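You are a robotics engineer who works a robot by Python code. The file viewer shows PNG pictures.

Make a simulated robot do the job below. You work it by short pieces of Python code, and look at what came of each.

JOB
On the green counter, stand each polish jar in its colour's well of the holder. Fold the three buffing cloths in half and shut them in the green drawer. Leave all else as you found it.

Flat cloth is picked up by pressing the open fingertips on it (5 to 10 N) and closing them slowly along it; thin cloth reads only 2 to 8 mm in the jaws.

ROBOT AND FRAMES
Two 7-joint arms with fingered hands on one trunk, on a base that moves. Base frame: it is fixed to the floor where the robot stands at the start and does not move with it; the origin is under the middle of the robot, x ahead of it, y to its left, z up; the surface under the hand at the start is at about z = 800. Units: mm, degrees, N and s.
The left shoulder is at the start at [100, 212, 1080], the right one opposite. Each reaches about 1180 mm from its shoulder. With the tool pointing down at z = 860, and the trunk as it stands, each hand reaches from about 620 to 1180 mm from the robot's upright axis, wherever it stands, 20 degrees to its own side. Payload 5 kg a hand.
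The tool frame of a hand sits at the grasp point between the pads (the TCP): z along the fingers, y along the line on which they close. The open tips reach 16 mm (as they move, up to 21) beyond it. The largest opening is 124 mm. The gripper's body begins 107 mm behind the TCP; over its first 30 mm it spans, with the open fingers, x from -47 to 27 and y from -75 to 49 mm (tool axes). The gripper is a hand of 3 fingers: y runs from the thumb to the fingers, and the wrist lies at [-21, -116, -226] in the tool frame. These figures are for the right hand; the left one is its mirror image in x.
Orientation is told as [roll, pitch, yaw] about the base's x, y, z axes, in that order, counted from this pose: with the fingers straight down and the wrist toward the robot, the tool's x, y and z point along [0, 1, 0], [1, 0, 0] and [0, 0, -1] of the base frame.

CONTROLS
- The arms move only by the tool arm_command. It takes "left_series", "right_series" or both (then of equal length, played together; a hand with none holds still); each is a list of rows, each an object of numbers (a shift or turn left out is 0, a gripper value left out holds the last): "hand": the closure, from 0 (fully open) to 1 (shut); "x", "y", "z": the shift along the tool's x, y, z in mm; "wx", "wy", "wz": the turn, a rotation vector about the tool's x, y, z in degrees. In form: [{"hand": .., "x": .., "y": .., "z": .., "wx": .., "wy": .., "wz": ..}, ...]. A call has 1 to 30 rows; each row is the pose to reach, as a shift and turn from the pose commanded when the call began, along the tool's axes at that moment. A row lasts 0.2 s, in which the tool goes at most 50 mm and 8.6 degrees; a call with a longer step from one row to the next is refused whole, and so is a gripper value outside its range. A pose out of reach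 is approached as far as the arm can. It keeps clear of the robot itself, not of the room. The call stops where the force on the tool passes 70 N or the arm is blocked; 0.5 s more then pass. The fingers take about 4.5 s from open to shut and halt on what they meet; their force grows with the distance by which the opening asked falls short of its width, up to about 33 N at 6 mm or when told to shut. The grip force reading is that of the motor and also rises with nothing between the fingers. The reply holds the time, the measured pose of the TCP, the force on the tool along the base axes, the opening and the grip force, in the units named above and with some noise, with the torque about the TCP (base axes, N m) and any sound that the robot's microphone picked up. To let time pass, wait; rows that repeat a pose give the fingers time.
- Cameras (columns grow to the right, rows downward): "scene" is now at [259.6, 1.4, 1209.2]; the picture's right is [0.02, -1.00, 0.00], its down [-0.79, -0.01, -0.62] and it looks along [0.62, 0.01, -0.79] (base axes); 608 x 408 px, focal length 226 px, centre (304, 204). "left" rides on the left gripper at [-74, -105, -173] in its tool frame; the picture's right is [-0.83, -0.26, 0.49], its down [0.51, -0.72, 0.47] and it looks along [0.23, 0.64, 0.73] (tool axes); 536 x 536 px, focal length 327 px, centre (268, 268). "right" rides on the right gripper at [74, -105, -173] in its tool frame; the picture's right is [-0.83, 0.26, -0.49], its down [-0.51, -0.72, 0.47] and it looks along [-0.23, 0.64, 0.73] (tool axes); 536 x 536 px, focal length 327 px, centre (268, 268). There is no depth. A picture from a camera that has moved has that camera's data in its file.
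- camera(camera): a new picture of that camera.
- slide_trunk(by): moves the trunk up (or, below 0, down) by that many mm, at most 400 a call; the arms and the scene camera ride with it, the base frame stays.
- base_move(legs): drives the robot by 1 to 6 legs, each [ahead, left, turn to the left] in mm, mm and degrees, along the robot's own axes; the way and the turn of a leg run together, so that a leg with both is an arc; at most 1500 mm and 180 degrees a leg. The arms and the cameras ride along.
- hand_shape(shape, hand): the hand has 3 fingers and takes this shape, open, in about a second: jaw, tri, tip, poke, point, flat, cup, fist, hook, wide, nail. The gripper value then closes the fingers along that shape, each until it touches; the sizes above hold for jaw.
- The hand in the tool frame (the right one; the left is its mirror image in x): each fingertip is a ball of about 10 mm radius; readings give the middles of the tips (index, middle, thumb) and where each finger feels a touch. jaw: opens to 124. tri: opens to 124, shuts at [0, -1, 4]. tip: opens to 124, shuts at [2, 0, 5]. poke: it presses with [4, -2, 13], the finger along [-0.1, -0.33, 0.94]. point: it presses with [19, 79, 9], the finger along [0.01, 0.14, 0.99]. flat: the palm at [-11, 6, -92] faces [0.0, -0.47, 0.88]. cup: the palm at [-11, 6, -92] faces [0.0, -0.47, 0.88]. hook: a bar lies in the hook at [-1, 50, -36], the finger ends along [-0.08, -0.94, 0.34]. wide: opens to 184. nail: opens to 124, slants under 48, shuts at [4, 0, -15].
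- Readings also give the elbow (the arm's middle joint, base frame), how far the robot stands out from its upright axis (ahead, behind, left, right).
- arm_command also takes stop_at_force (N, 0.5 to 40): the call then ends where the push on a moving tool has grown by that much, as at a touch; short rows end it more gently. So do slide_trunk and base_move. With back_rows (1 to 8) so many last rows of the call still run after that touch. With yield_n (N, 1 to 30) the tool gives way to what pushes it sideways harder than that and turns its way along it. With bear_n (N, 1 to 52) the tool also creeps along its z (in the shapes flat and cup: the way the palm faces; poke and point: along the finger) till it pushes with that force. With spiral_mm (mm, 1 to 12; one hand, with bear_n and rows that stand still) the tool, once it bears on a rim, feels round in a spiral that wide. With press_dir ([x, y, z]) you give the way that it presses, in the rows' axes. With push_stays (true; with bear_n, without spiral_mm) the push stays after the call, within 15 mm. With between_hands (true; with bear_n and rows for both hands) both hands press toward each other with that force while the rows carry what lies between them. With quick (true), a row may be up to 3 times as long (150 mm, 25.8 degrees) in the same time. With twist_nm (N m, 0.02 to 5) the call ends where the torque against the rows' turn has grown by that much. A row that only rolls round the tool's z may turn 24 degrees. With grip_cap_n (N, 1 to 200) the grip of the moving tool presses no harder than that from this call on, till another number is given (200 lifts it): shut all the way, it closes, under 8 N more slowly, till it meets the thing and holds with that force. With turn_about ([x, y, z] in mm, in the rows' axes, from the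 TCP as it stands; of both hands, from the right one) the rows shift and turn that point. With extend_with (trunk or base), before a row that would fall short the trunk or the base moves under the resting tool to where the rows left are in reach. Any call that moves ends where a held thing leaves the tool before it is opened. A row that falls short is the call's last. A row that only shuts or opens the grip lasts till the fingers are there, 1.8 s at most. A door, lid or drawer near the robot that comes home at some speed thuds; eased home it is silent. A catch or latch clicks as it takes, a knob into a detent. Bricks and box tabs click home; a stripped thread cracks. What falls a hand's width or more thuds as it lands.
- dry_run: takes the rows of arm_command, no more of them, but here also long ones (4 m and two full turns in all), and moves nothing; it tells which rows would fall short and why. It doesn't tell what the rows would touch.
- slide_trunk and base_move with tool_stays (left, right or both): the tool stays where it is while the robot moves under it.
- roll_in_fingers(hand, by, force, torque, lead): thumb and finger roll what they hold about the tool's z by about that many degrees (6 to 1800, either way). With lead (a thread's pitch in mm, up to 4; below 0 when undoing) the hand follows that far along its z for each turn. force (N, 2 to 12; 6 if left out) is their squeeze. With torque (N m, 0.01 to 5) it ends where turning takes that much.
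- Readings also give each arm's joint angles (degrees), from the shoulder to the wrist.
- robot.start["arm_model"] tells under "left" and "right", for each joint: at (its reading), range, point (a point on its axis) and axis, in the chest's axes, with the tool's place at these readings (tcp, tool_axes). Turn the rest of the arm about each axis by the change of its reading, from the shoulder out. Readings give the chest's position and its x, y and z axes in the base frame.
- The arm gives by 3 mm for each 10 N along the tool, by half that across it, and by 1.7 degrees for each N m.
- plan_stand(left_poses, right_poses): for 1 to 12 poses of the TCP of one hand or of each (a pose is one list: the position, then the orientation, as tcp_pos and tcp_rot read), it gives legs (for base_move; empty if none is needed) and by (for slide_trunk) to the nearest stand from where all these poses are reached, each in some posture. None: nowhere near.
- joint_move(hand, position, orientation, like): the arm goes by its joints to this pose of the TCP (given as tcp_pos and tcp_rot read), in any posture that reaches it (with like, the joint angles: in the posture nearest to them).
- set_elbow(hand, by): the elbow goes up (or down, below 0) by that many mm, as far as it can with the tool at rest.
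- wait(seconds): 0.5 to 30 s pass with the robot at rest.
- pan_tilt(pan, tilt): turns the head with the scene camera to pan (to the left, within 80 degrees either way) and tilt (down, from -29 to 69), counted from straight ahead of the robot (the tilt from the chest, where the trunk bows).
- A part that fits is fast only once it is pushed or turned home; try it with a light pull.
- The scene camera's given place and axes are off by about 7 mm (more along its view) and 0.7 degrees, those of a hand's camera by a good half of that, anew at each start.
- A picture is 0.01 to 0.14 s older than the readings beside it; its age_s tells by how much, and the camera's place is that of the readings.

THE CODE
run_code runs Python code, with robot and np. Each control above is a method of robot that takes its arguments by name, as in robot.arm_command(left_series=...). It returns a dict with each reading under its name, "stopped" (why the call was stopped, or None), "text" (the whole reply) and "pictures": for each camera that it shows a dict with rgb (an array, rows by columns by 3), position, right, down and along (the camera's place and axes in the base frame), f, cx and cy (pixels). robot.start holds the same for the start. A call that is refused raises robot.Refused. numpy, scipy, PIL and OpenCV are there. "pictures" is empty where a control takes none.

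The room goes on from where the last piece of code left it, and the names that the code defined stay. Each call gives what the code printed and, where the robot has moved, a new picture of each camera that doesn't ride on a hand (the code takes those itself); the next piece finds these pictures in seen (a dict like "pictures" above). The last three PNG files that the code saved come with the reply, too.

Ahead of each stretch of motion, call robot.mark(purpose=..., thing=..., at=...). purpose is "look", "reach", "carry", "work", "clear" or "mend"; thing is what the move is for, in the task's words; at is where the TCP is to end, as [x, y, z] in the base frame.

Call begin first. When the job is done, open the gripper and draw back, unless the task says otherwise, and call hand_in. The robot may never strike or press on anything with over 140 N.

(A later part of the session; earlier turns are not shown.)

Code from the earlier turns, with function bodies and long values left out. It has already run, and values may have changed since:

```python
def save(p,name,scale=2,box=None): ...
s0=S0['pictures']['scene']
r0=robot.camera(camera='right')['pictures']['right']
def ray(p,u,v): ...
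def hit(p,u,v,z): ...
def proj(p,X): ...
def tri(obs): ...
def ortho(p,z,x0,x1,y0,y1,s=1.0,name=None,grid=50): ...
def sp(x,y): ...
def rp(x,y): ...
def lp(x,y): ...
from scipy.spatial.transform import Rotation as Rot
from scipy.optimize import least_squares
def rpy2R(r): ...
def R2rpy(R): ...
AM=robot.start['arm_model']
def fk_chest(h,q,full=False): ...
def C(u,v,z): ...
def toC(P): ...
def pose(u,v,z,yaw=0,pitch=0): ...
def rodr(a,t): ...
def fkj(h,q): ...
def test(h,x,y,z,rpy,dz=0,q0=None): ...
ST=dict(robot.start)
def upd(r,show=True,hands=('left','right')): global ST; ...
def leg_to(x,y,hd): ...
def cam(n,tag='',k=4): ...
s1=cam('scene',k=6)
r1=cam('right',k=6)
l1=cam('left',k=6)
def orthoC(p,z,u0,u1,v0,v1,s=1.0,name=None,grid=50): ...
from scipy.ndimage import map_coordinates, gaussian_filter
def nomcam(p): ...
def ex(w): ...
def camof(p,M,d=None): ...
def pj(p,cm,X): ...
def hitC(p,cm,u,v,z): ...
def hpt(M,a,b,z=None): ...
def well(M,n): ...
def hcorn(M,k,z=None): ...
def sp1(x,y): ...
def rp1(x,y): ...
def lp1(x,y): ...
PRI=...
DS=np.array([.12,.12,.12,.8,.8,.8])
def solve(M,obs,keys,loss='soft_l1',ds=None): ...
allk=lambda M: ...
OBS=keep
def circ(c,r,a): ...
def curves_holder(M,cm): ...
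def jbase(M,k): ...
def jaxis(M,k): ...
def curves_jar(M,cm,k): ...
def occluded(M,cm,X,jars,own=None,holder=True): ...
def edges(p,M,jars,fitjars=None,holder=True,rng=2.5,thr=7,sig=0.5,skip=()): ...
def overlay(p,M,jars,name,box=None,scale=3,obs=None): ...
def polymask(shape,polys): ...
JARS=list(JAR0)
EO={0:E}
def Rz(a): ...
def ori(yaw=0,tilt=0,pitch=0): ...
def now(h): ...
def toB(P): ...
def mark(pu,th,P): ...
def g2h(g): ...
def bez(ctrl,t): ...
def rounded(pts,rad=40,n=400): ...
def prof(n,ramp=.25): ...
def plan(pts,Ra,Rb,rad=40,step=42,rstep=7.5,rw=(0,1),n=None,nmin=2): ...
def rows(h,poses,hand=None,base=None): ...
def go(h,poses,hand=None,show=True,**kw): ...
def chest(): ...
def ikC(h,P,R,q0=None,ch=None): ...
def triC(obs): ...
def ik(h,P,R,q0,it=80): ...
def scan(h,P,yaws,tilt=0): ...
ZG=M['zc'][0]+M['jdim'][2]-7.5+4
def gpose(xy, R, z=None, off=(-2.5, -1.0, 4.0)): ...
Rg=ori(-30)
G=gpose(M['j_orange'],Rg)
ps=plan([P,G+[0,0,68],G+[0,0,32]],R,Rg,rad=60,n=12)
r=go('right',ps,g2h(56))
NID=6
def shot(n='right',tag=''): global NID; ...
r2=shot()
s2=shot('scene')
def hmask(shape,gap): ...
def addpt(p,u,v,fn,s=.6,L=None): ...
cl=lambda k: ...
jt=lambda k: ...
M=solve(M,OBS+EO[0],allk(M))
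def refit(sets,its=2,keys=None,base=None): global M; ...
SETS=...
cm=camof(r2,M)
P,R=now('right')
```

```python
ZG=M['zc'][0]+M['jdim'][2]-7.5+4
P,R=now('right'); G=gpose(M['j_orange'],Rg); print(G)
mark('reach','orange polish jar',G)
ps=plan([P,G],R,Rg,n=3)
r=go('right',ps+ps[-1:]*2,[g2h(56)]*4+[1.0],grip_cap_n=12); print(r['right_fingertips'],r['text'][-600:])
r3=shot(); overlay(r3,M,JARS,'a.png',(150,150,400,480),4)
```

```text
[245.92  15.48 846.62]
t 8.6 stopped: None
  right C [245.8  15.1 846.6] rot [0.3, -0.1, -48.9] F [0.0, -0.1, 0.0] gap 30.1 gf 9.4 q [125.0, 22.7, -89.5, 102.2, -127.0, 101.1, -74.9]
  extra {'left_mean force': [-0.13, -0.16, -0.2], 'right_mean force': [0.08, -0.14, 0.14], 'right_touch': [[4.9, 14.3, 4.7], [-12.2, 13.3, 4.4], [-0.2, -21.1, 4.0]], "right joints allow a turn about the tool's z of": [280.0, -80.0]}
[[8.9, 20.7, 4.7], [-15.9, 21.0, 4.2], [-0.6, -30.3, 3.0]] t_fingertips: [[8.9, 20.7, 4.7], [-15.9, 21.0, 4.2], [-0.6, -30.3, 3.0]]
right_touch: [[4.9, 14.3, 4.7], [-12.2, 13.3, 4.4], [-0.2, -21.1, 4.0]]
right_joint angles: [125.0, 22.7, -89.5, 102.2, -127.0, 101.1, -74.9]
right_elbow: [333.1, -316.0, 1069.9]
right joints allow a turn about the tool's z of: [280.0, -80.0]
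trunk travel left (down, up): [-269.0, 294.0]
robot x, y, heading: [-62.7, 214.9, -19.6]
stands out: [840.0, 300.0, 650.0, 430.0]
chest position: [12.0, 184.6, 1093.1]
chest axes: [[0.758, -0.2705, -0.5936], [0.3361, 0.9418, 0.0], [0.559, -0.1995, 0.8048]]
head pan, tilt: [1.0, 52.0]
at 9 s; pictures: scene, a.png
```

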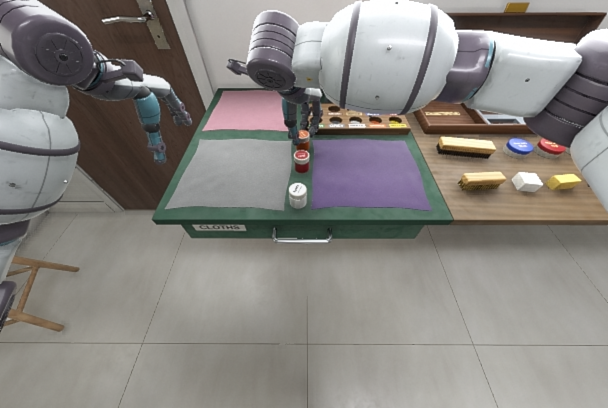

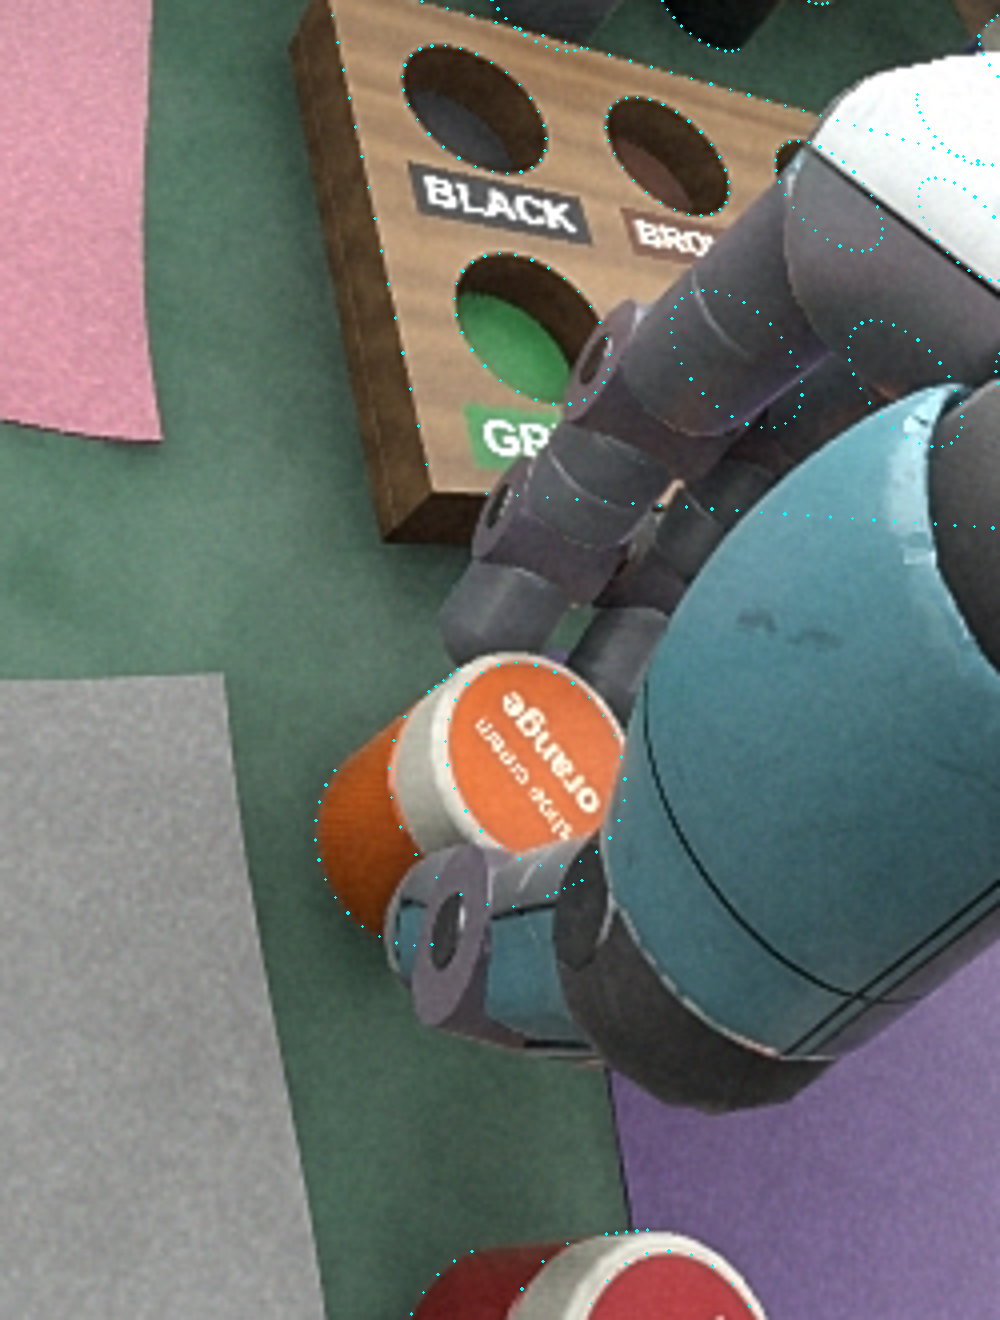

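```python
HELD={}
HM_C=[(512,612),(530,555),(560,500),(590,440),(690,360),(740,322),(800,315),(1072,375),(1072,930),(890,700),(720,845),(650,862),(500,822),(484,765),(498,722),(530,714),(578,712),(600,668),(560,634),(520,640)]
def hmask(shape,gap):
    P=[(522,570),(560,490),(600,430),(690,360),(740,322),(800,315),(1072,375),(1072,930),(890,700),(720,865),(650,888),(495,862),(472,800),(490,750),(575,730),(605,645),(575,615)] if gap>45 else HM_C
    return polymask(shape,[np.array(P)/2])
def took(k):
    P,R=now('right'); HELD['k']=k; HELD['b']=R.T@(jbase(M,k)-P); HELD['R']=R.T   # jar base and jar axes in the tool frame
def clearance(ps,gap,held=None,ignore=()):
    # least gap of fingertips (and held jar) to other jars, holder, wall
    w=gap/2+10; tips=np.array([[8,w,5],[-16,w,5],[0,-w-2,3],[8,w+10,-18],[-16,w+10,-18],[0,-w-14,-15]]); rad=np.array([10,10,10,13,13,17.]); best=(99,'')
    a=hcorn(M,'FR');b=hcorn(M,'BL'); D=[]
    for i in range(len(ps)-1):
        for t in np.linspace(0,1,6): D.append((ps[i][0]*(1-t)+ps[i+1][0]*t,ps[i][1] if t<.5 else ps[i+1][1],i))
    for P,R,i in D:
        X=P+tips@R.T
        for k in JARS:
            if k==held or k in ignore: continue
            j=jbase(M,k); dr=np.maximum(np.hypot(*(X[:,:2]-j[:2]).T)-19,0); dz=np.maximum(X[:,2]-j[2]-46,0)
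            best=min(best,(round((np.hypot(dr,dz)-rad).min(),1),f'tip-{k} row{i}'))
            if held:
                B=P+R@HELD['b']; best=min(best,(round(np.hypot(max(np.hypot(*(B-j)[:2])-38,0),max(B[2]-j[2]-46,0)),1),f'jar-{k} row{i}'))
        d=np.stack([np.maximum(np.maximum(a[0]-X[:,0],X[:,0]-b[0]),0),np.maximum(np.maximum(a[1]-X[:,1],X[:,1]-b[1]),0),np.maximum(X[:,2]-a[2],0)],1)
        best=min(best,(round((np.linalg.norm(d,axis=1)-rad).min(),1),f'tip-holder row{i}'),(round((604-X[:,0]-rad).min(),1),f'tip-wall row{i}'))
        if held:
            B=P+R@HELD['b']; dh=np.hypot(max(a[0]-B[0],B[0]-b[0],0),max(a[1]-B[1],B[1]-b[1],0))
            best=min(best,(round(np.hypot(max(dh-19,0),max(B[2]-a[2],0)),1),f'jar-holder row{i}'))
    return best
def plan_carry(k,dyaw,zfly,hover=7,rad=(30,30)):
    P,R=now('right'); Rb=Rz(dyaw)@R; b0=P+R@HELD['b']; W=well(M,k)
    # plan the jar's base, derive the TCP
    ps=plan([b0,np.r_[b0[:2],zfly],np.r_[W[:2],zfly],W+[0,0,hover]],R,Rb,rad=list(rad),rw=(.12,.9),step=38)
    ps=[(p-r@HELD['b'],r) for p,r in ps]
    print('rows',len(ps),'clear',clearance([(P,R)]+ps,30,k),robot.dry_run(right_series=rows('right',ps))['text'].split('\n')[0]); return ps
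def measure(k,name='a.png'):
    global M
    p=shot(); p['mask']=hmask(p['rgb'].shape,30); P,R=now('right'); dk='d_%d'%p['id']
    others=[j for j in JARS if j!=k]; w=Rot.from_matrix(R@HELD['R']).as_matrix()[:,2]
    j0=np.r_[P+R@HELD['b'],np.degrees(-w[1]),np.degrees(w[0])]; M['j_'+k]=j0.copy(); PRI['j_'+k]=(j0,np.array([2,2,.6,1.2,1.2]))
    for it,rng in enumerate((3,2,1.5)):
        Eh=edges(p,M,JARS,fitjars=[],rng=rng); Ej=edges(p,M,JARS,[k],holder=False,rng=rng)
        M=solve(M,Eh+Ej,[dk,'j_'+k],ds=DS*2)
    del PRI['j_'+k]
    off=M['j_'+k][:3]-well(M,k); print('n',sum(len(o[2]) for o in Eh),sum(len(o[2]) for o in Ej),'rms',M['_rms'],'d',M[dk],'jar-well',off,'tilt',M['j_'+k][3:],'jar-pred',M['j_'+k][:3]-j0[:3])
    overlay(p,M,JARS,name,(110,170,360,480),3.6,Eh+Ej); return off,p
took('orange'); print(HELD['b'])
ps=plan_carry('orange',0,856)
mark('carry','orange polish jar',ps[-1][0]-[0,0,25])
r=go('right',ps)
off,r4=measure('orange')
```

```text
[-2.35 -1.14 42.33]
rows 10 clear (np.float64(7.0), 'jar-holder row9') every row is in reach
t 11.2 stopped: None
  right C [ 352.7 -203.8  876.6] rot [0.2, -0.1, -48.9] F [0.1, -0.1, -0.4] gap 28.0 gf 11.6 q [126.6, 39.5, -87.7, 93.4, -126.6, 87.6, -96.7]
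  extra {'right_touch': [[4.7, 13.9, 5.3], [-11.2, 13.6, 5.7], [0.0, -21.6, 4.4]], "right joints allow a turn about the tool's z of": [290.0, -60.0]}
n 195 24 rms [0.32 0.24] d [ 0.06 -0.25 -0.07 -0.14  0.23 -0.37] jar-well [0.73 0.79 6.96] tilt [-0.03  0.56] jar-pred [-0.5   0.43  0.09]
at 11 s; pictures: scene, a.png
```

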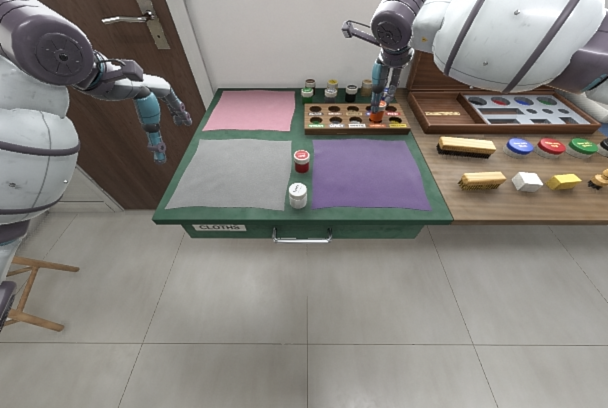

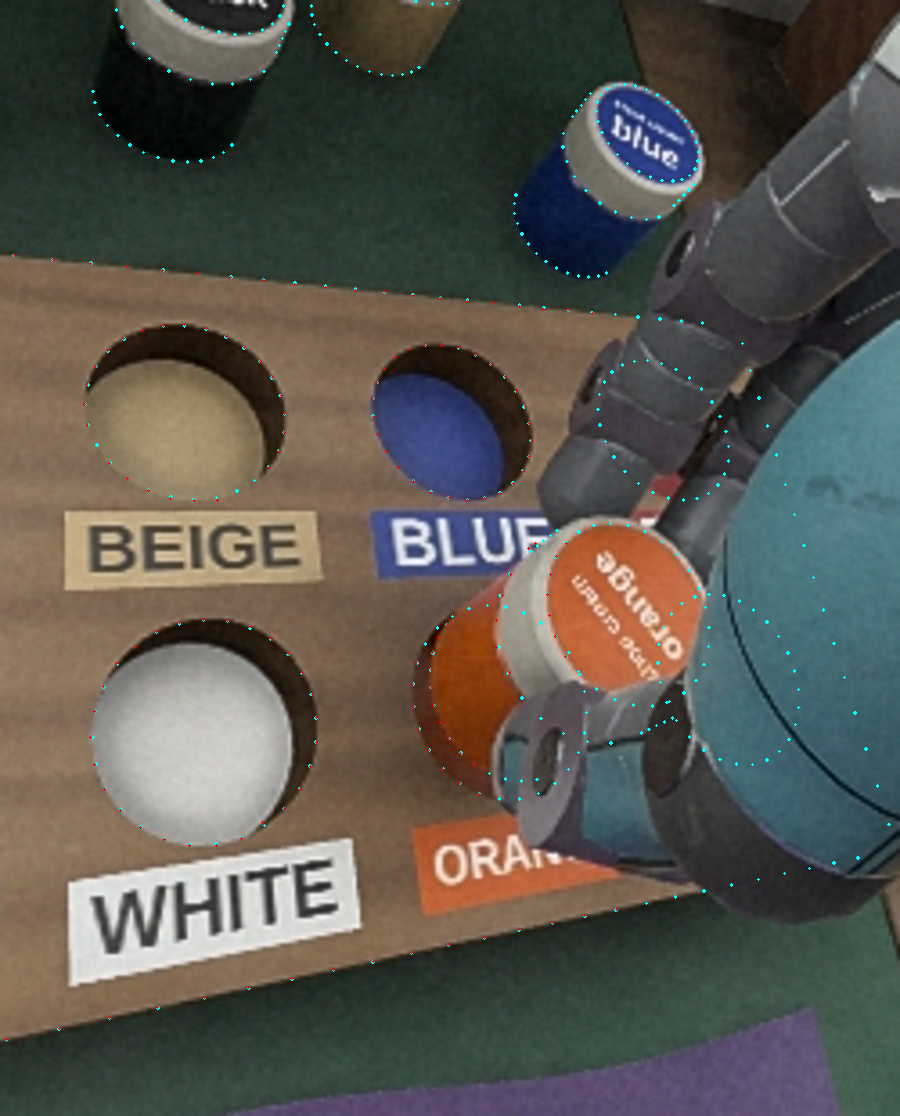

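```python
def insert(k,off,depth=20.5,f=4):
    P,R=now('right'); tot=off[2]+depth; n=int(np.ceil(tot/4.5)); zs=np.linspace(0,tot,n+1)[1:]
    ps=[(P-np.array([off[0],off[1],z]),R) for z in zs]
    r=go('right',ps,stop_at_force=f); P2,_=now('right'); d=P[2]-P2[2]-off[2]
    print('sunk',round(d,1),'xy',P2[:2]-P[:2]+off[:2],'touch',r.get('right_touch')); return d
d=insert('orange',off)
p=shot(); save(p,'a.png',3,(110,170,360,480))
```

```text
t 13.3 stopped: stopped in row 7 (right hand): the force on the tool changed by as much as was asked; the commanded pose now lies on the row's line, as far along as the tool got
  right C [ 351.7 -204.8  854.7] rot [0.3, -0.2, -48.9] F [0.5, 0.2, 0.7] gap 28.7 gf 11.7 q [125.1, 39.7, -88.3, 93.7, -127.9, 86.4, -95.8]
  extra {'right_touch': [[5.4, 13.6, 5.3], [-12.0, 13.1, 5.0], [0.1, -21.0, 3.5]], "right joints allow a turn about the tool's z of": [290.0, -60.0], 'stopped in row 7 (right hand)': "the force on the tool changed by as much as was asked; the commanded pose now lies on the row's line, as far along as the tool got"}
sunk 14.9 xy [-0.18 -0.26] touch [[5.4, 13.6, 5.3], [-12.0, 13.1, 5.0], [0.1, -21.0, 3.5]]
at 13 s; pictures: scene, a.png
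```

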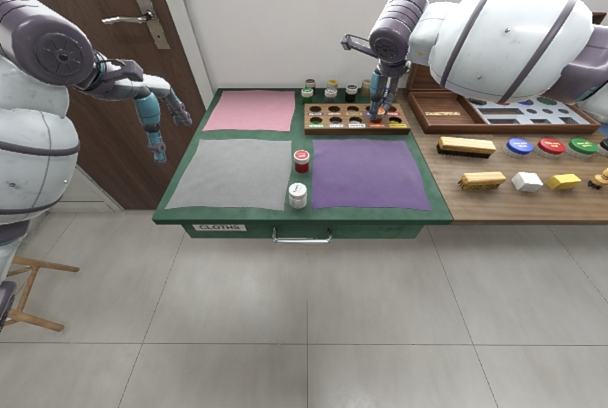

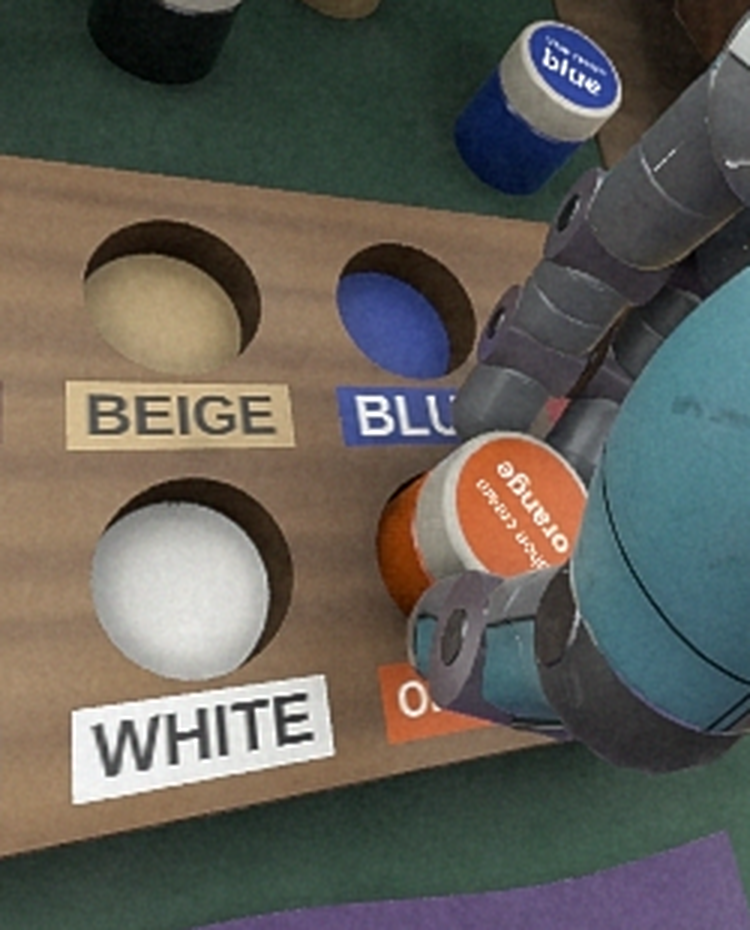

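```python
cm=camof(r4,M)
# floor edge of the white well (far side), picked where it is seen
prof_=[]
for dep in np.arange(10,22,.5):
    c=well(M,'white')-[0,0,dep]; v=c-cm[1]; a0=np.arctan2(v[1],v[0]); a=a0+np.linspace(-.9,.9,30)
    f=lambda r:(lambda uv:map_coordinates(r4['sm'].mean(2),[uv[:,1]-.5,uv[:,0]-.5],order=1))(pj(r4,cm,circ(c,r,a))).mean()
    prof_.append((f(19.4)-f(20.3),dep))
dep=max(prof_)[1]; print('depth',dep)
def seat(k): M['j_'+k]=well(M,k)-[0,0,15]
def plan_reach(k,Rg,zfly=885,gap=52,rad=(25,35),z=None,rw=(.12,.85),off=(-2.7,-2.4,4.),up=None):
    P,R=now('right'); G=gpose(M['j_'+k],Rg,z,off)
    ps=plan([P,np.r_[P[:2],zfly],np.r_[G[:2],zfly+5] if up is None else G+up,G],R,Rg,rad=list(rad),rw=rw,step=42)
    print('rows',len(ps),'clear',clearance([(P,R)]+ps,gap,None,ignore=(k,HELD.get('k'))),'own',clearance(ps[1:],gap),robot.dry_run(right_series=rows('right',ps))['text'].split('\n')[0]); return ps
def release_reach(k,ps,gap=52,g0=42):
    P,R=now('right'); old=HELD['k']; seat(old)
    mark('clear',old+' polish jar',P); go('right',[(P,R)],g2h(g0),show=False)
    mark('reach',k+' polish jar',ps[-1][0])
    r=go('right',ps,[g2h(g0)]*2+[g2h(gap)]*(len(ps)-2)); return r
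if abs(dep-15)<1.6:
    ps=plan_reach('white',ori(-30),zfly=892,gap=56,z=ZG-4+22)
    release_reach('white',ps,56)
    r5=shot(); r5['mask']=hmask(r5['rgb'].shape,56); overlay(r5,M,JARS,'a.png',None,2)
```

```text
depth 15.0
rows 13 clear (np.float64(12.4), 'tip-holder row0') own (np.float64(-5.1), 'tip-orange row0') every row is in reach
t 17.8 stopped: None
  right C [ 49.9  20.6 869.7] rot [0.2, 0.2, -48.8] F [0.0, -0.1, -0.1] gap 54.2 gf 0.0 q [144.3, 21.6, -104.7, 128.1, -108.3, 99.2, -45.9]
  extra {"right joints allow a turn about the tool's z of": [250.0, -100.0]}
at 18 s; pictures: scene, a.png
```

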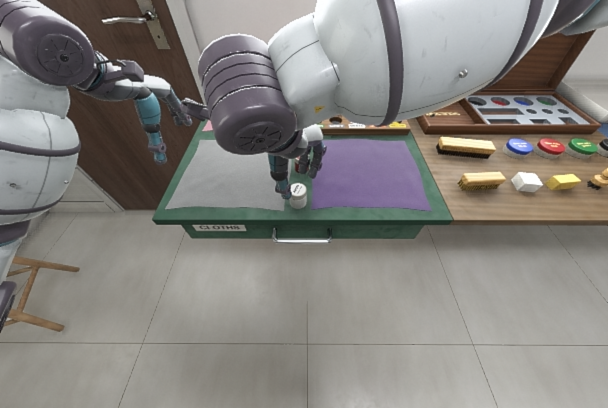

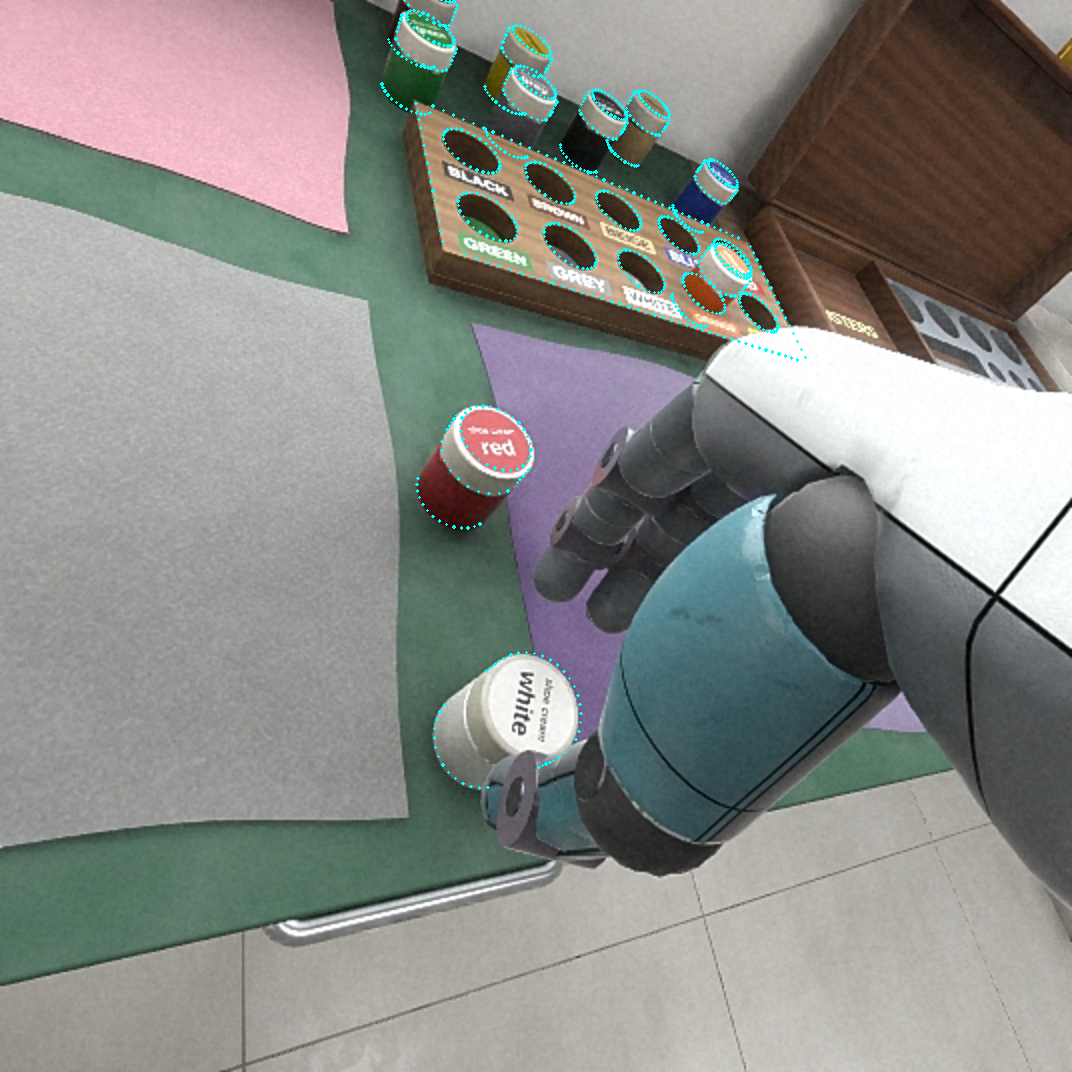

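```python
def grip(k,ps=None,gap=52):
    P,R=now('right'); ps=ps or []
    last=ps[-1:] or [(P,R)]
    r=go('right',ps+last*(2 if ps else 1),[g2h(gap)]*(len(ps)+1 if ps else 0)+[1.0],grip_cap_n=12,show=False)
    T=r.get('right_touch'); print('grip',k,'gap',r['right_finger_gap'],'gf',r['right_finger_force'],'F',r['right_ft_force'],'touch',T,r['stopped'])
    took(k); return T is not None and len(T)>=3 and 24<r['right_finger_gap']<38
def carry(k,ps):
    mark('carry',k+' polish jar',ps[-1][0]-[0,0,22]); r=go('right',ps); return measure(k)
P,R=now('right'); G=gpose(M['j_white'],Rg,off=(-2.7,-2.4,4.)); mark('reach','white polish jar',G)
ok=grip('white',plan([P,G],R,Rg,n=2),56)
if ok:
    ps=plan_carry('white',0,858,rad=(40,30)); off,p=carry('white',ps)
```

```text
grip white gap 26.6 gf 8.6 F [-0.2, -0.3, 0.7] touch [[5.4, 11.8, 4.6], [-11.4, 11.8, 4.5], [-0.1, -22.8, 4.3]] None
rows 14 clear (np.float64(7.0), 'jar-holder row13') every row is in reach
t 24.2 stopped: None
  right C [ 352.2 -144.8  876.6] rot [-0.1, -0.1, -48.8] F [0.5, 0.4, -0.6] gap 27.6 gf 12.2 q [141.2, 32.1, -108.9, 92.0, -115.4, 78.8, -86.7]
  extra {'right_touch': [[5.9, 12.3, 5.0], [-11.1, 12.5, 5.3], [0.0, -21.8, 3.8]], "right joints allow a turn about the tool's z of": [280.0, -60.0]}
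n 194 14 rms [0.28 0.25] d [ 0.05 -0.27 -0.11 -0.06  0.35 -0.08] jar-well [-0.41  1.87  6.91] tilt [-0.04 -0.07] jar-pred [-0.83  1.67 -0.05]
at 24 s; pictures: scene, a.png
```

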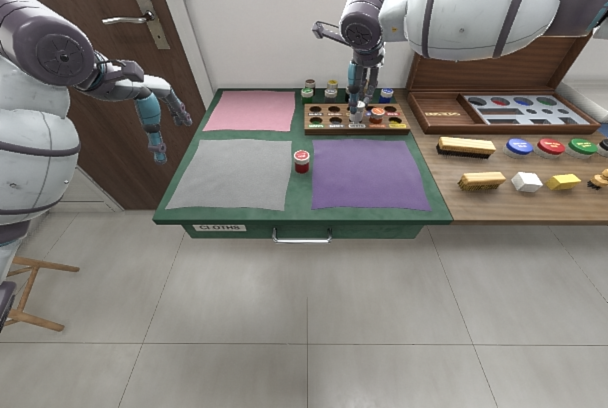

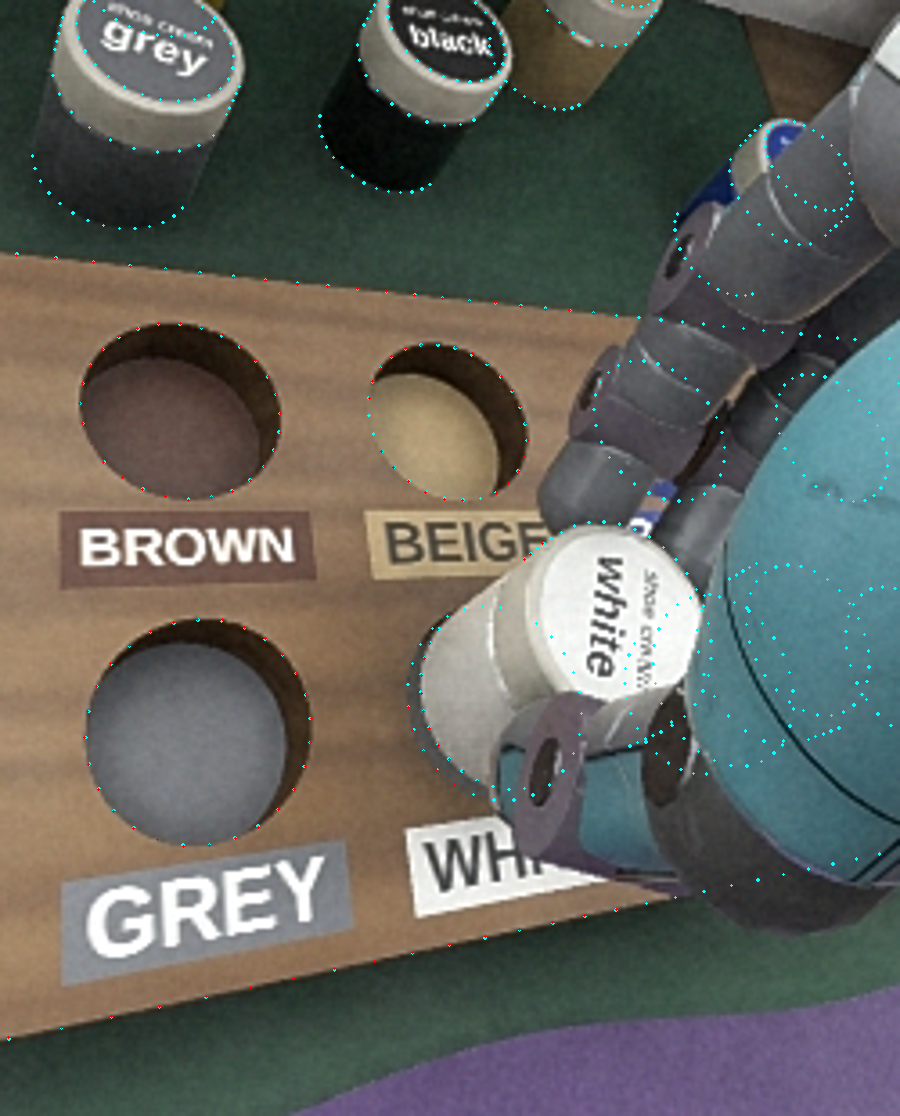

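```python
def took(k):
    P,R=now('right'); HELD['k']=k; b=jbase(M,k).copy(); T=ST.get('right_touch')
    if T is not None and len(T)==3:
        X=P+np.array(T)@R.T
        c=least_squares(lambda c:np.hypot(*(X[:,:2]-c).T)-18.6,b[:2]).x; print('  centre by touch - model',c-b[:2]); 
        if np.linalg.norm(c-b[:2])<5: b[:2]=c
    HELD['b']=R.T@(b-P); HELD['R']=R.T
d=insert('white',off,depth=18)
if abs(d-15)<1.8:
    seat('white'); ps=plan_reach('grey',ori(-60),zfly=893,gap=50)
```

```text
t 26.3 stopped: stopped in row 6 (right hand): the force on the tool changed by as much as was asked; the commanded pose now lies on the row's line, as far along as the tool got
  right C [ 353.3 -146.7  855.1] rot [0.2, -0.1, -48.8] F [0.4, -0.3, 0.8] gap 27.3 gf 12.3 q [139.6, 32.3, -109.3, 92.1, -117.0, 77.6, -85.7]
  extra {'right_touch': [[6.3, 12.5, 4.8], [-11.3, 11.7, 5.1], [-0.6, -23.0, 4.2]], "right joints allow a turn about the tool's z of": [280.0, -60.0], 'stopped in row 6 (right hand)': "the force on the tool changed by as much as was asked; the commanded pose now lies on the row's line, as far along as the tool got"}
sunk 14.6 xy [ 0.68 -0.08] touch [[6.3, 12.5, 4.8], [-11.3, 11.7, 5.1], [-0.6, -23.0, 4.2]]
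rows 9 clear (np.float64(3.7), 'tip-black row8') own (np.float64(3.7), 'tip-black row6') every row is in reach
at 26 s; pictures: scene
```

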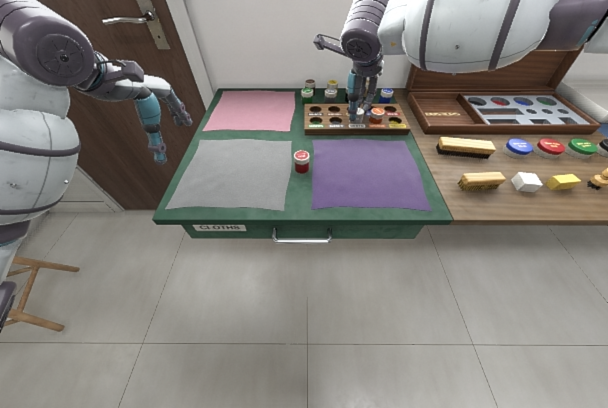

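```python
def scanc(k,xy=None,tilt=0,gap=50,z=None,yaws=range(-85,1,10)):
    s=f'{k:7s}'
    for y in yaws:
        R=ori(y,tilt); G=gpose(M['j_'+k] if xy is None else xy,R,z,(-2.7,-2.4,4.)); c=clearance([(G+[0,0,40],R),(G,R)],gap,None,ignore=(k,))
        s+=f' {y}:{c[0]:.0f}{c[1][4:7]}'
    print(s)
for k in('grey','green','black','blue'): scanc(k)
for k in('brown','yellow','beige'): scanc(k,tilt=-20)
```

```text
grey    -85:1gre -75:3gre -65:4bla -55:4bla -45:2yel -35:-2yel -25:-3yel -15:-2yel -5:-1yel
green   -85:6gre -75:5gre -65:7gre -55:10bro -45:4bro -35:0bro -25:-1bro -15:0bro -5:2bro
black   -85:2gre -75:-1gre -65:-1gre -55:1gre -45:3bei -35:3bei -25:5bei -15:9bei -5:16bei
blue    -85:31hol -75:35hol -65:29hol -55:24hol -45:20hol -35:17hol -25:14hol -15:12hol -5:11hol
brown   -85:3yel -75:-0yel -65:-0yel -55:3yel -45:-2wal -35:-7wal -25:-11wal -15:-13wal -5:-14wal
yellow  -85:-1bla -75:5bla -65:13bla -55:9gre -45:2gre -35:-4gre -25:-6wal -15:-8wal -5:-9wal
beige   -85:6bla -75:1bla -65:-2bla -55:-2bla -45:-1wal -35:-6wal -25:-10wal -15:-12wal -5:-13wal
at 26 s; pictures: none, as the robot has not moved
```

```python
def release(g0=42):
    P,R=now('right'); old=HELD['k']; seat(old)
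    mark('clear',old+' polish jar',P); go('right',[(P,R)],g2h(g0),show=False)
def reach_grip(k,ps,gap=50,g0=42):
    mark('reach',k+' polish jar',ps[-1][0])
    r=go('right',ps+ps[-1:]*2,[g2h(g0)]*2+[g2h(gap)]*(len(ps)-1)+[1.0],grip_cap_n=12)
    T=r.get('right_touch'); took(k); return T is not None and len(T)>=3 and 24<r['right_finger_gap']<38 and not r['stopped']
ps=plan_reach('black',ori(-8),zfly=895,gap=50)
release()
ok=reach_grip('black',ps)
if ok:
    ps=plan_carry('black',-12,872,rad=(20,25))
p=shot(); save(p,'a.png',2)
```

```text
rows 8 clear (np.float64(9.0), 'tip-orange row0') own (np.float64(5.7), 'tip-black row5') every row is in reach
t 31.7 stopped: None
  right C [ 514.4 -147.5  846.3] rot [-0.4, 0.0, -26.8] F [-0.2, 0.2, 0.2] gap 28.0 gf 8.0 q [132.4, 21.7, -104.6, 57.7, -107.4, 57.1, -128.0]
  extra {'left_mean force': [-0.13, -0.02, -0.16], 'right_mean force': [0.18, -0.07, 0.14], 'right_touch': [[6.0, 12.4, 4.9], [-11.7, 13.4, 4.4], [-1.7, -21.8, 4.0]], "right joints allow a turn about the tool's z of": [60.0, -30.0]}
  centre by touch - model [-2.31 -0.65]
rows 9 clear (np.float64(7.0), 'jar-holder row8') every row is in reach
at 32 s; pictures: scene, a.png
```

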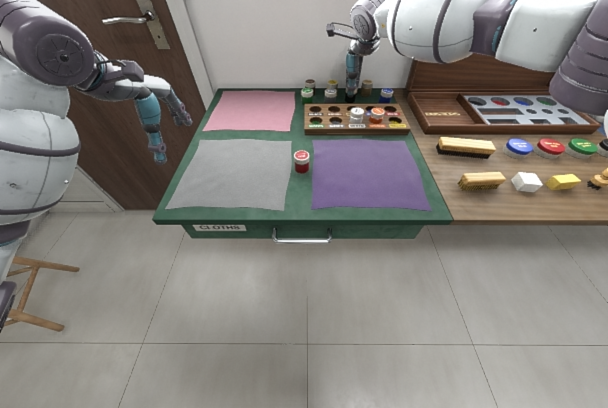

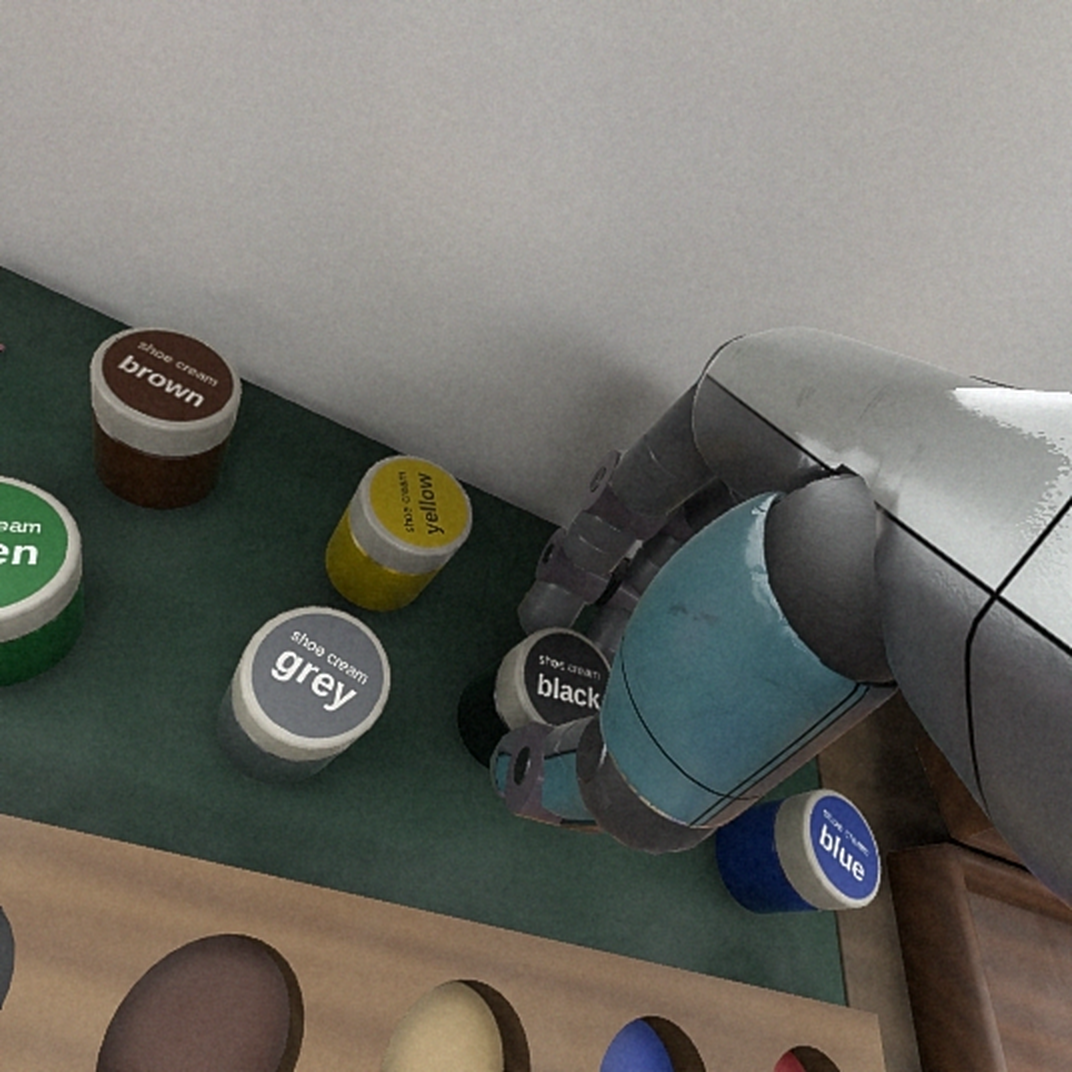

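```python
r6=p; r6['mask']=hmask(r6['rgb'].shape,30)
for it,rng in enumerate((3,2,1.5)):
    E=edges(r6,M,JARS,['brown','yellow','grey','green','blue'],rng=rng); M=solve(M,E,['d_%d'%r6['id']],ds=DS*2)
print(M['_rms'],M['d_%d'%r6['id']]); cm=camof(r6,M)
print('wall line',[hitC(r6,cm,u/2,v/2,M['zc'][0]) for u,v in((5,268),(300,404),(550,522))])
print('case',triC([(r6,888/2,850/2),(r5,752/2,214/2)]))
off,p=carry('black',ps)
```

```text
[0.52 0.33] [ 0.31  0.07 -0.05 -0.09 -0.69 -0.14]
wall line [array([606.67,  66.55, 804.26]), array([608.31, -37.95, 804.26]), array([ 608.64, -154.37,  804.26])]
case (array([ 508.73, -334.62,  821.37]), array([3.8, 3.8]))
t 34.0 stopped: None
  right C [416.4 -22.7 876.3] rot [-0.2, 0.2, -38.5] F [0.3, -0.1, -0.7] gap 27.6 gf 12.2 q [138.1, 18.0, -106.8, 75.4, -112.7, 72.6, -97.6]
  extra {'right_touch': [[6.7, 14.2, 4.9], [-11.3, 12.7, 4.7], [-2.3, -21.8, 3.7]], "right joints allow a turn about the tool's z of": [80.0, -50.0]}
n 178 21 rms [0.24 0.15] d [ 0.25 -0.13 -0.16  0.06 -0.34  0.3 ] jar-well [2.61 1.62 6.88] tilt [ 1.61 -0.07] jar-pred [2.69 1.33 0.02]
at 34 s; pictures: scene, a.png
```

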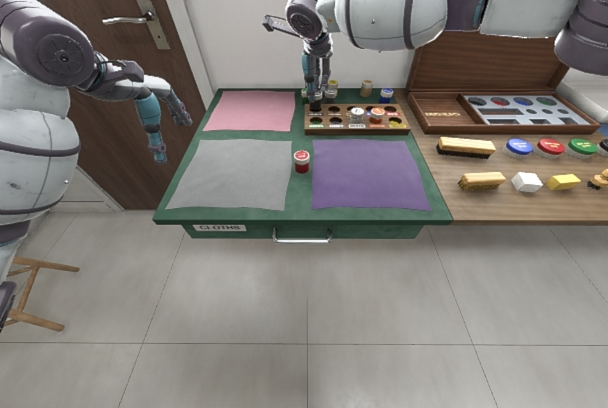

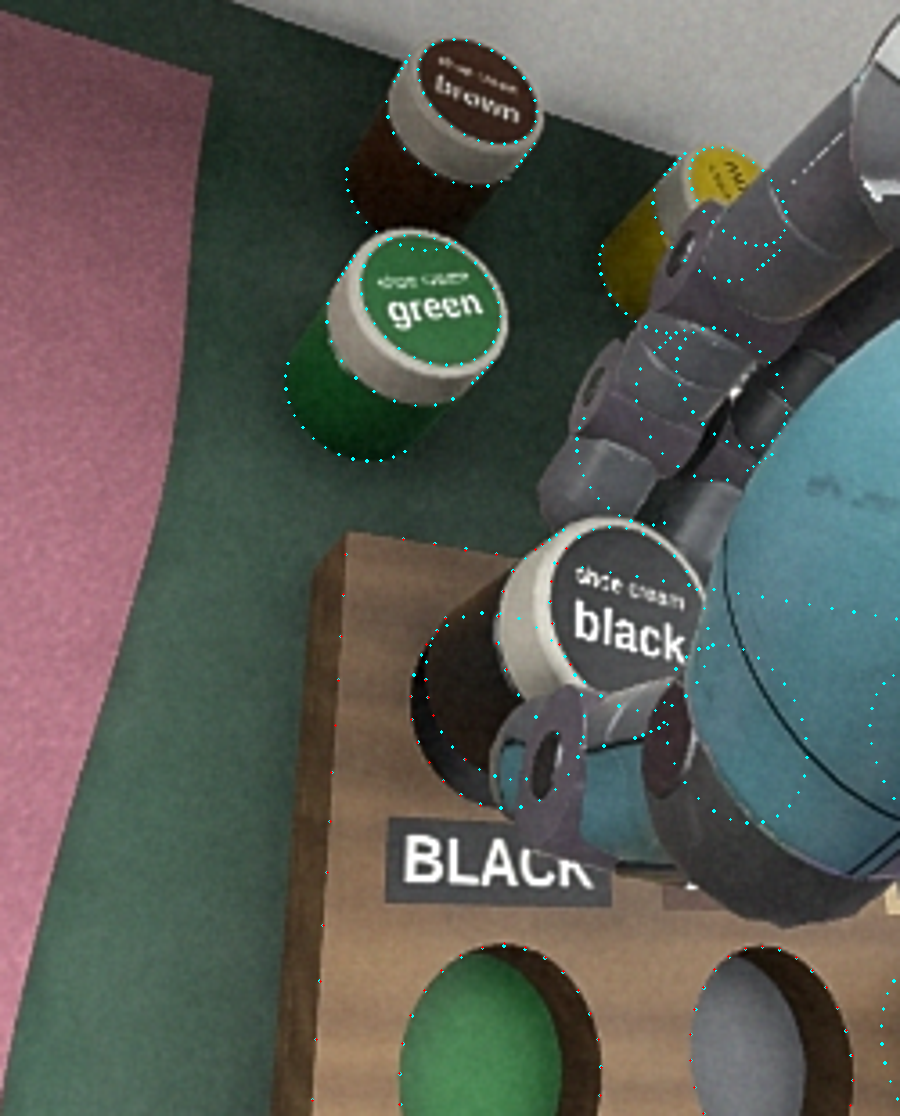

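```python
off[1]=1.2
def insert(k,off,depth=18,f=4):
    P,R=now('right'); tot=off[2]+depth; n=int(np.ceil((tot-2)/4.7)); zs=np.linspace(2,tot,n+1)
    ps=[(P-np.array([off[0],off[1],z]),R) for z in zs]
    r=go('right',ps,stop_at_force=f,show=False); P2,_=now('right'); d=P[2]-P2[2]-off[2]
    print('sunk',round(d,1),'xy',P2[:2]-P[:2]+off[:2],'F',r['right_ft_force'],'touch',r.get('right_touch'),(r['stopped'] or '')[:60]); return d
def took(k):
    P,R=now('right'); HELD['k']=k; HELD['b']=R.T@(jbase(M,k)-P); HELD['R']=R.T
d=insert('black',off)
if abs(d-15)<1.8:
    seat('black')
    for k in('grey','green'): scanc(k,yaws=range(-85,-40,5))
    scanc('grey',well(M,'grey'),gap=42,z=ZG-4+8);scanc('green',well(M,'green'),gap=42,z=ZG-4+8)
```

```text
sunk 15.8 xy [0.44 0.14] F [0.3, -0.3, 0.7] touch [[5.8, 13.9, 5.2], [-12.1, 12.4, 5.2], [-2.2, -21.6, 3.9]] stopped in row 6 (right hand): the force on the tool changed
grey    -85:1gre -80:2gre -75:3gre -70:5gre -65:8gre -60:10yel -55:7yel -50:4yel -45:2yel
green   -85:6gre -80:6gre -75:5gre -70:6gre -65:7gre -60:8gre -55:10bro -50:7bro -45:4bro
grey    -85:-1whi -75:-4whi -65:-5whi -55:-3whi -45:1whi -35:6whi -25:12hol -15:12hol -5:12hol
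green   -85:12hol -75:12hol -65:12hol -55:12hol -45:8bla -35:4bla -25:1bla -15:0bla -5:1bla
at 36 s; pictures: scene
```

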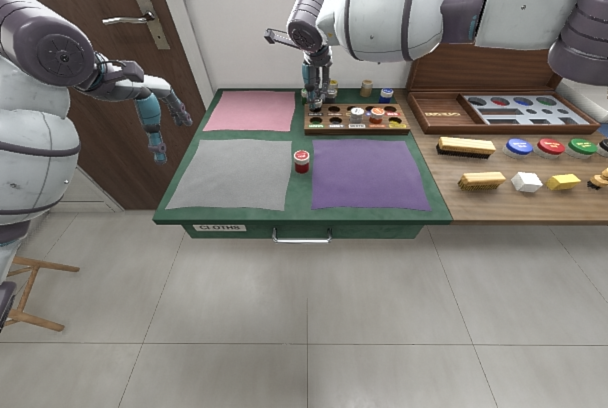

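```python
ps=plan_reach('green',ori(-56),zfly=892,gap=48,rad=(20,20),rw=(.2,.8))
release()
ok=reach_grip('green',ps,48)
if ok:
    ps=plan_carry('green',0,876,rad=(22,25))
    if clearance([now('right')]+ps,30,'green')[0]>3: off,p=carry('green',ps)
```

```text
rows 13 clear (np.float64(10.3), 'tip-brown row11') own (np.float64(4.7), 'tip-green row10') every row is in reach
t 42.6 stopped: None
  right C [495.5   0.4 847. ] rot [0.1, -0.3, -74.9] F [0.2, -0.1, 0.8] gap 25.5 gf 8.8 q [128.5, -5.2, -100.4, 31.7, -117.2, 88.0, -86.4]
  extra {'left_mean force': [-0.05, -0.1, -0.2], 'right_mean force': [0.36, -0.21, 0.37], 'right_touch': [[4.7, 10.6, 5.3], [-13.5, 9.2, 4.2], [0.1, -24.7, 4.1]], "right joints allow a turn about the tool's z of": [0.0, -80.0]}
rows 9 clear (np.float64(7.0), 'jar-holder row8') every row is in reach
t 44.9 stopped: None
  right C [351.3 -26.7 877.5] rot [0.0, -0.2, -75.3] F [0.3, -0.1, -0.4] gap 25.5 gf 12.0 q [133.9, 14.9, -99.1, 77.7, -114.5, 101.8, -64.3]
  extra {'right_touch': [[5.3, 9.6, 5.3], [-12.9, 10.1, 5.2], [-0.3, -24.5, 3.3]], "right joints allow a turn about the tool's z of": [80.0, -100.0]}
n 65 17 rms [0.36 0.11] d [ 0.04 -0.07 -0.09  1.31  0.78  0.31] jar-well [1.1  2.79 7.6 ] tilt [ 1.11 -2.81] jar-pred [1.76 2.01 0.22]
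at 45 s; pictures: scene, a.png
```

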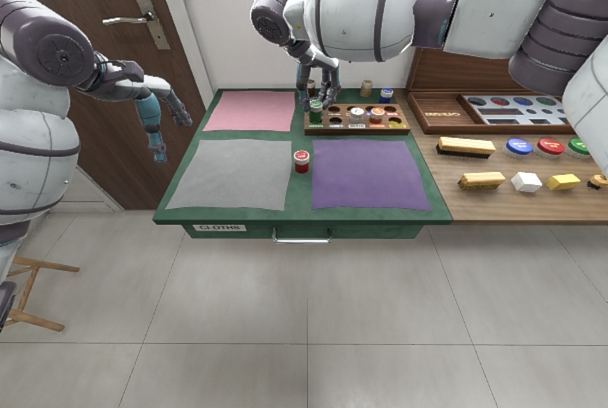

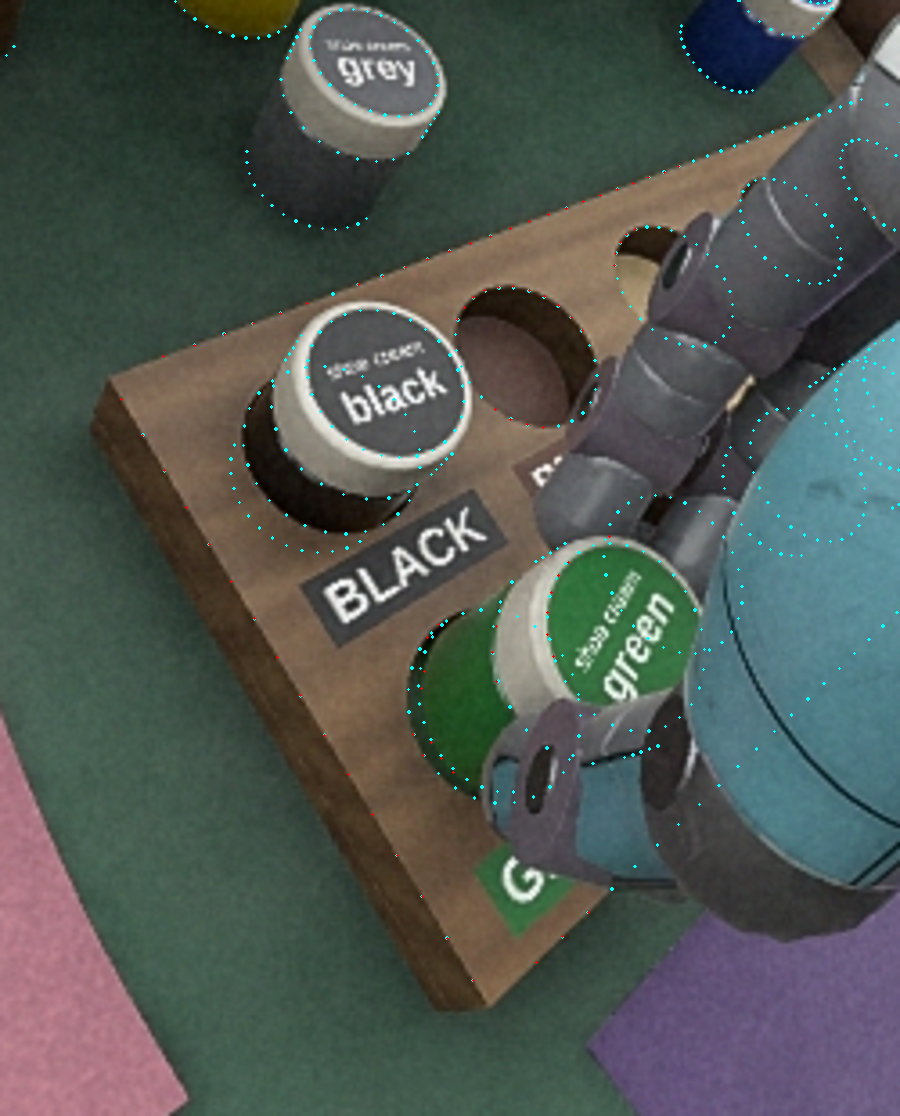

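```python
def measure(k,name='a.png',p=None):
    global M
    if p is None: p=shot()
    p['mask']=hmask(p['rgb'].shape,30); P,R=now('right'); dk='d_%d'%p['id']; M[dk]=np.zeros(6)
    w=(R@HELD['R'])[:,2]; b=P+R@HELD['b']; T=ST.get('right_touch')
    if T is not None and len(T)==3:
        X=P+np.array(T)@R.T; c=least_squares(lambda c:np.hypot(*(X[:,:2]-c).T)-18.6,b[:2]).x
        ty=R[:2,1]/np.linalg.norm(R[:2,1]); b[:2]+=ty*((c-b[:2])@ty+1.2)
    j0=np.r_[b,np.degrees(-w[1]),np.degrees(w[0])]; M['j_'+k]=j0.copy()
    rest=[j for j in JARS if j!=k and len(M['j_'+j])==2]
    for rng in(3,2):
        Eh=edges(p,M,JARS,fitjars=rest,rng=rng); M=solve(M,Eh,[dk],ds=DS*2)
    best=None; PRI['j_'+k]=(j0,np.array([2.5,2.5,.6,1.0,1.0]))
    for dx,dy in((0,0),(1.5,0),(-1.5,0),(0,1.5),(0,-1.5)):
        N=dict(M); N['j_'+k]=j0+[dx,dy,0,0,0]
        for rng in(2.5,1.8,1.3):
            Ej=edges(p,N,JARS,[k],holder=False,rng=rng); N=solve(N,Ej,['j_'+k])
        e=np.concatenate([((pj(p,camof(p,N),o[1](N))-o[2])*o[3]).sum(1) for o in Ej]); sc=np.exp(-(e/.5)**2).sum()
        if best is None or sc>best[0]: best=(sc,N,Ej)
    sc,M,Ej=best; del PRI['j_'+k]
    off=M['j_'+k][:3]-well(M,k); print('n',sum(len(o[2]) for o in Eh),sum(len(o[2]) for o in Ej),'score',round(sc,1),'d',M[dk],'jar-well',off,'tilt',M['j_'+k][3:],'jar-pred',M['j_'+k][:3]-j0[:3])
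    overlay(p,M,JARS,name,(160,230,340,440),4,Eh+Ej); return off,p
off,p=measure('green',p=p)
```

```text
n 372 29 score 24.1 d [-0.08 -0.17  0.08  1.26  0.28 -0.79] jar-well [-0.2   2.38  7.39] tilt [ 0.45 -1.75] jar-pred [1.26 0.39 0.02]
at 45 s; pictures: a.png
```

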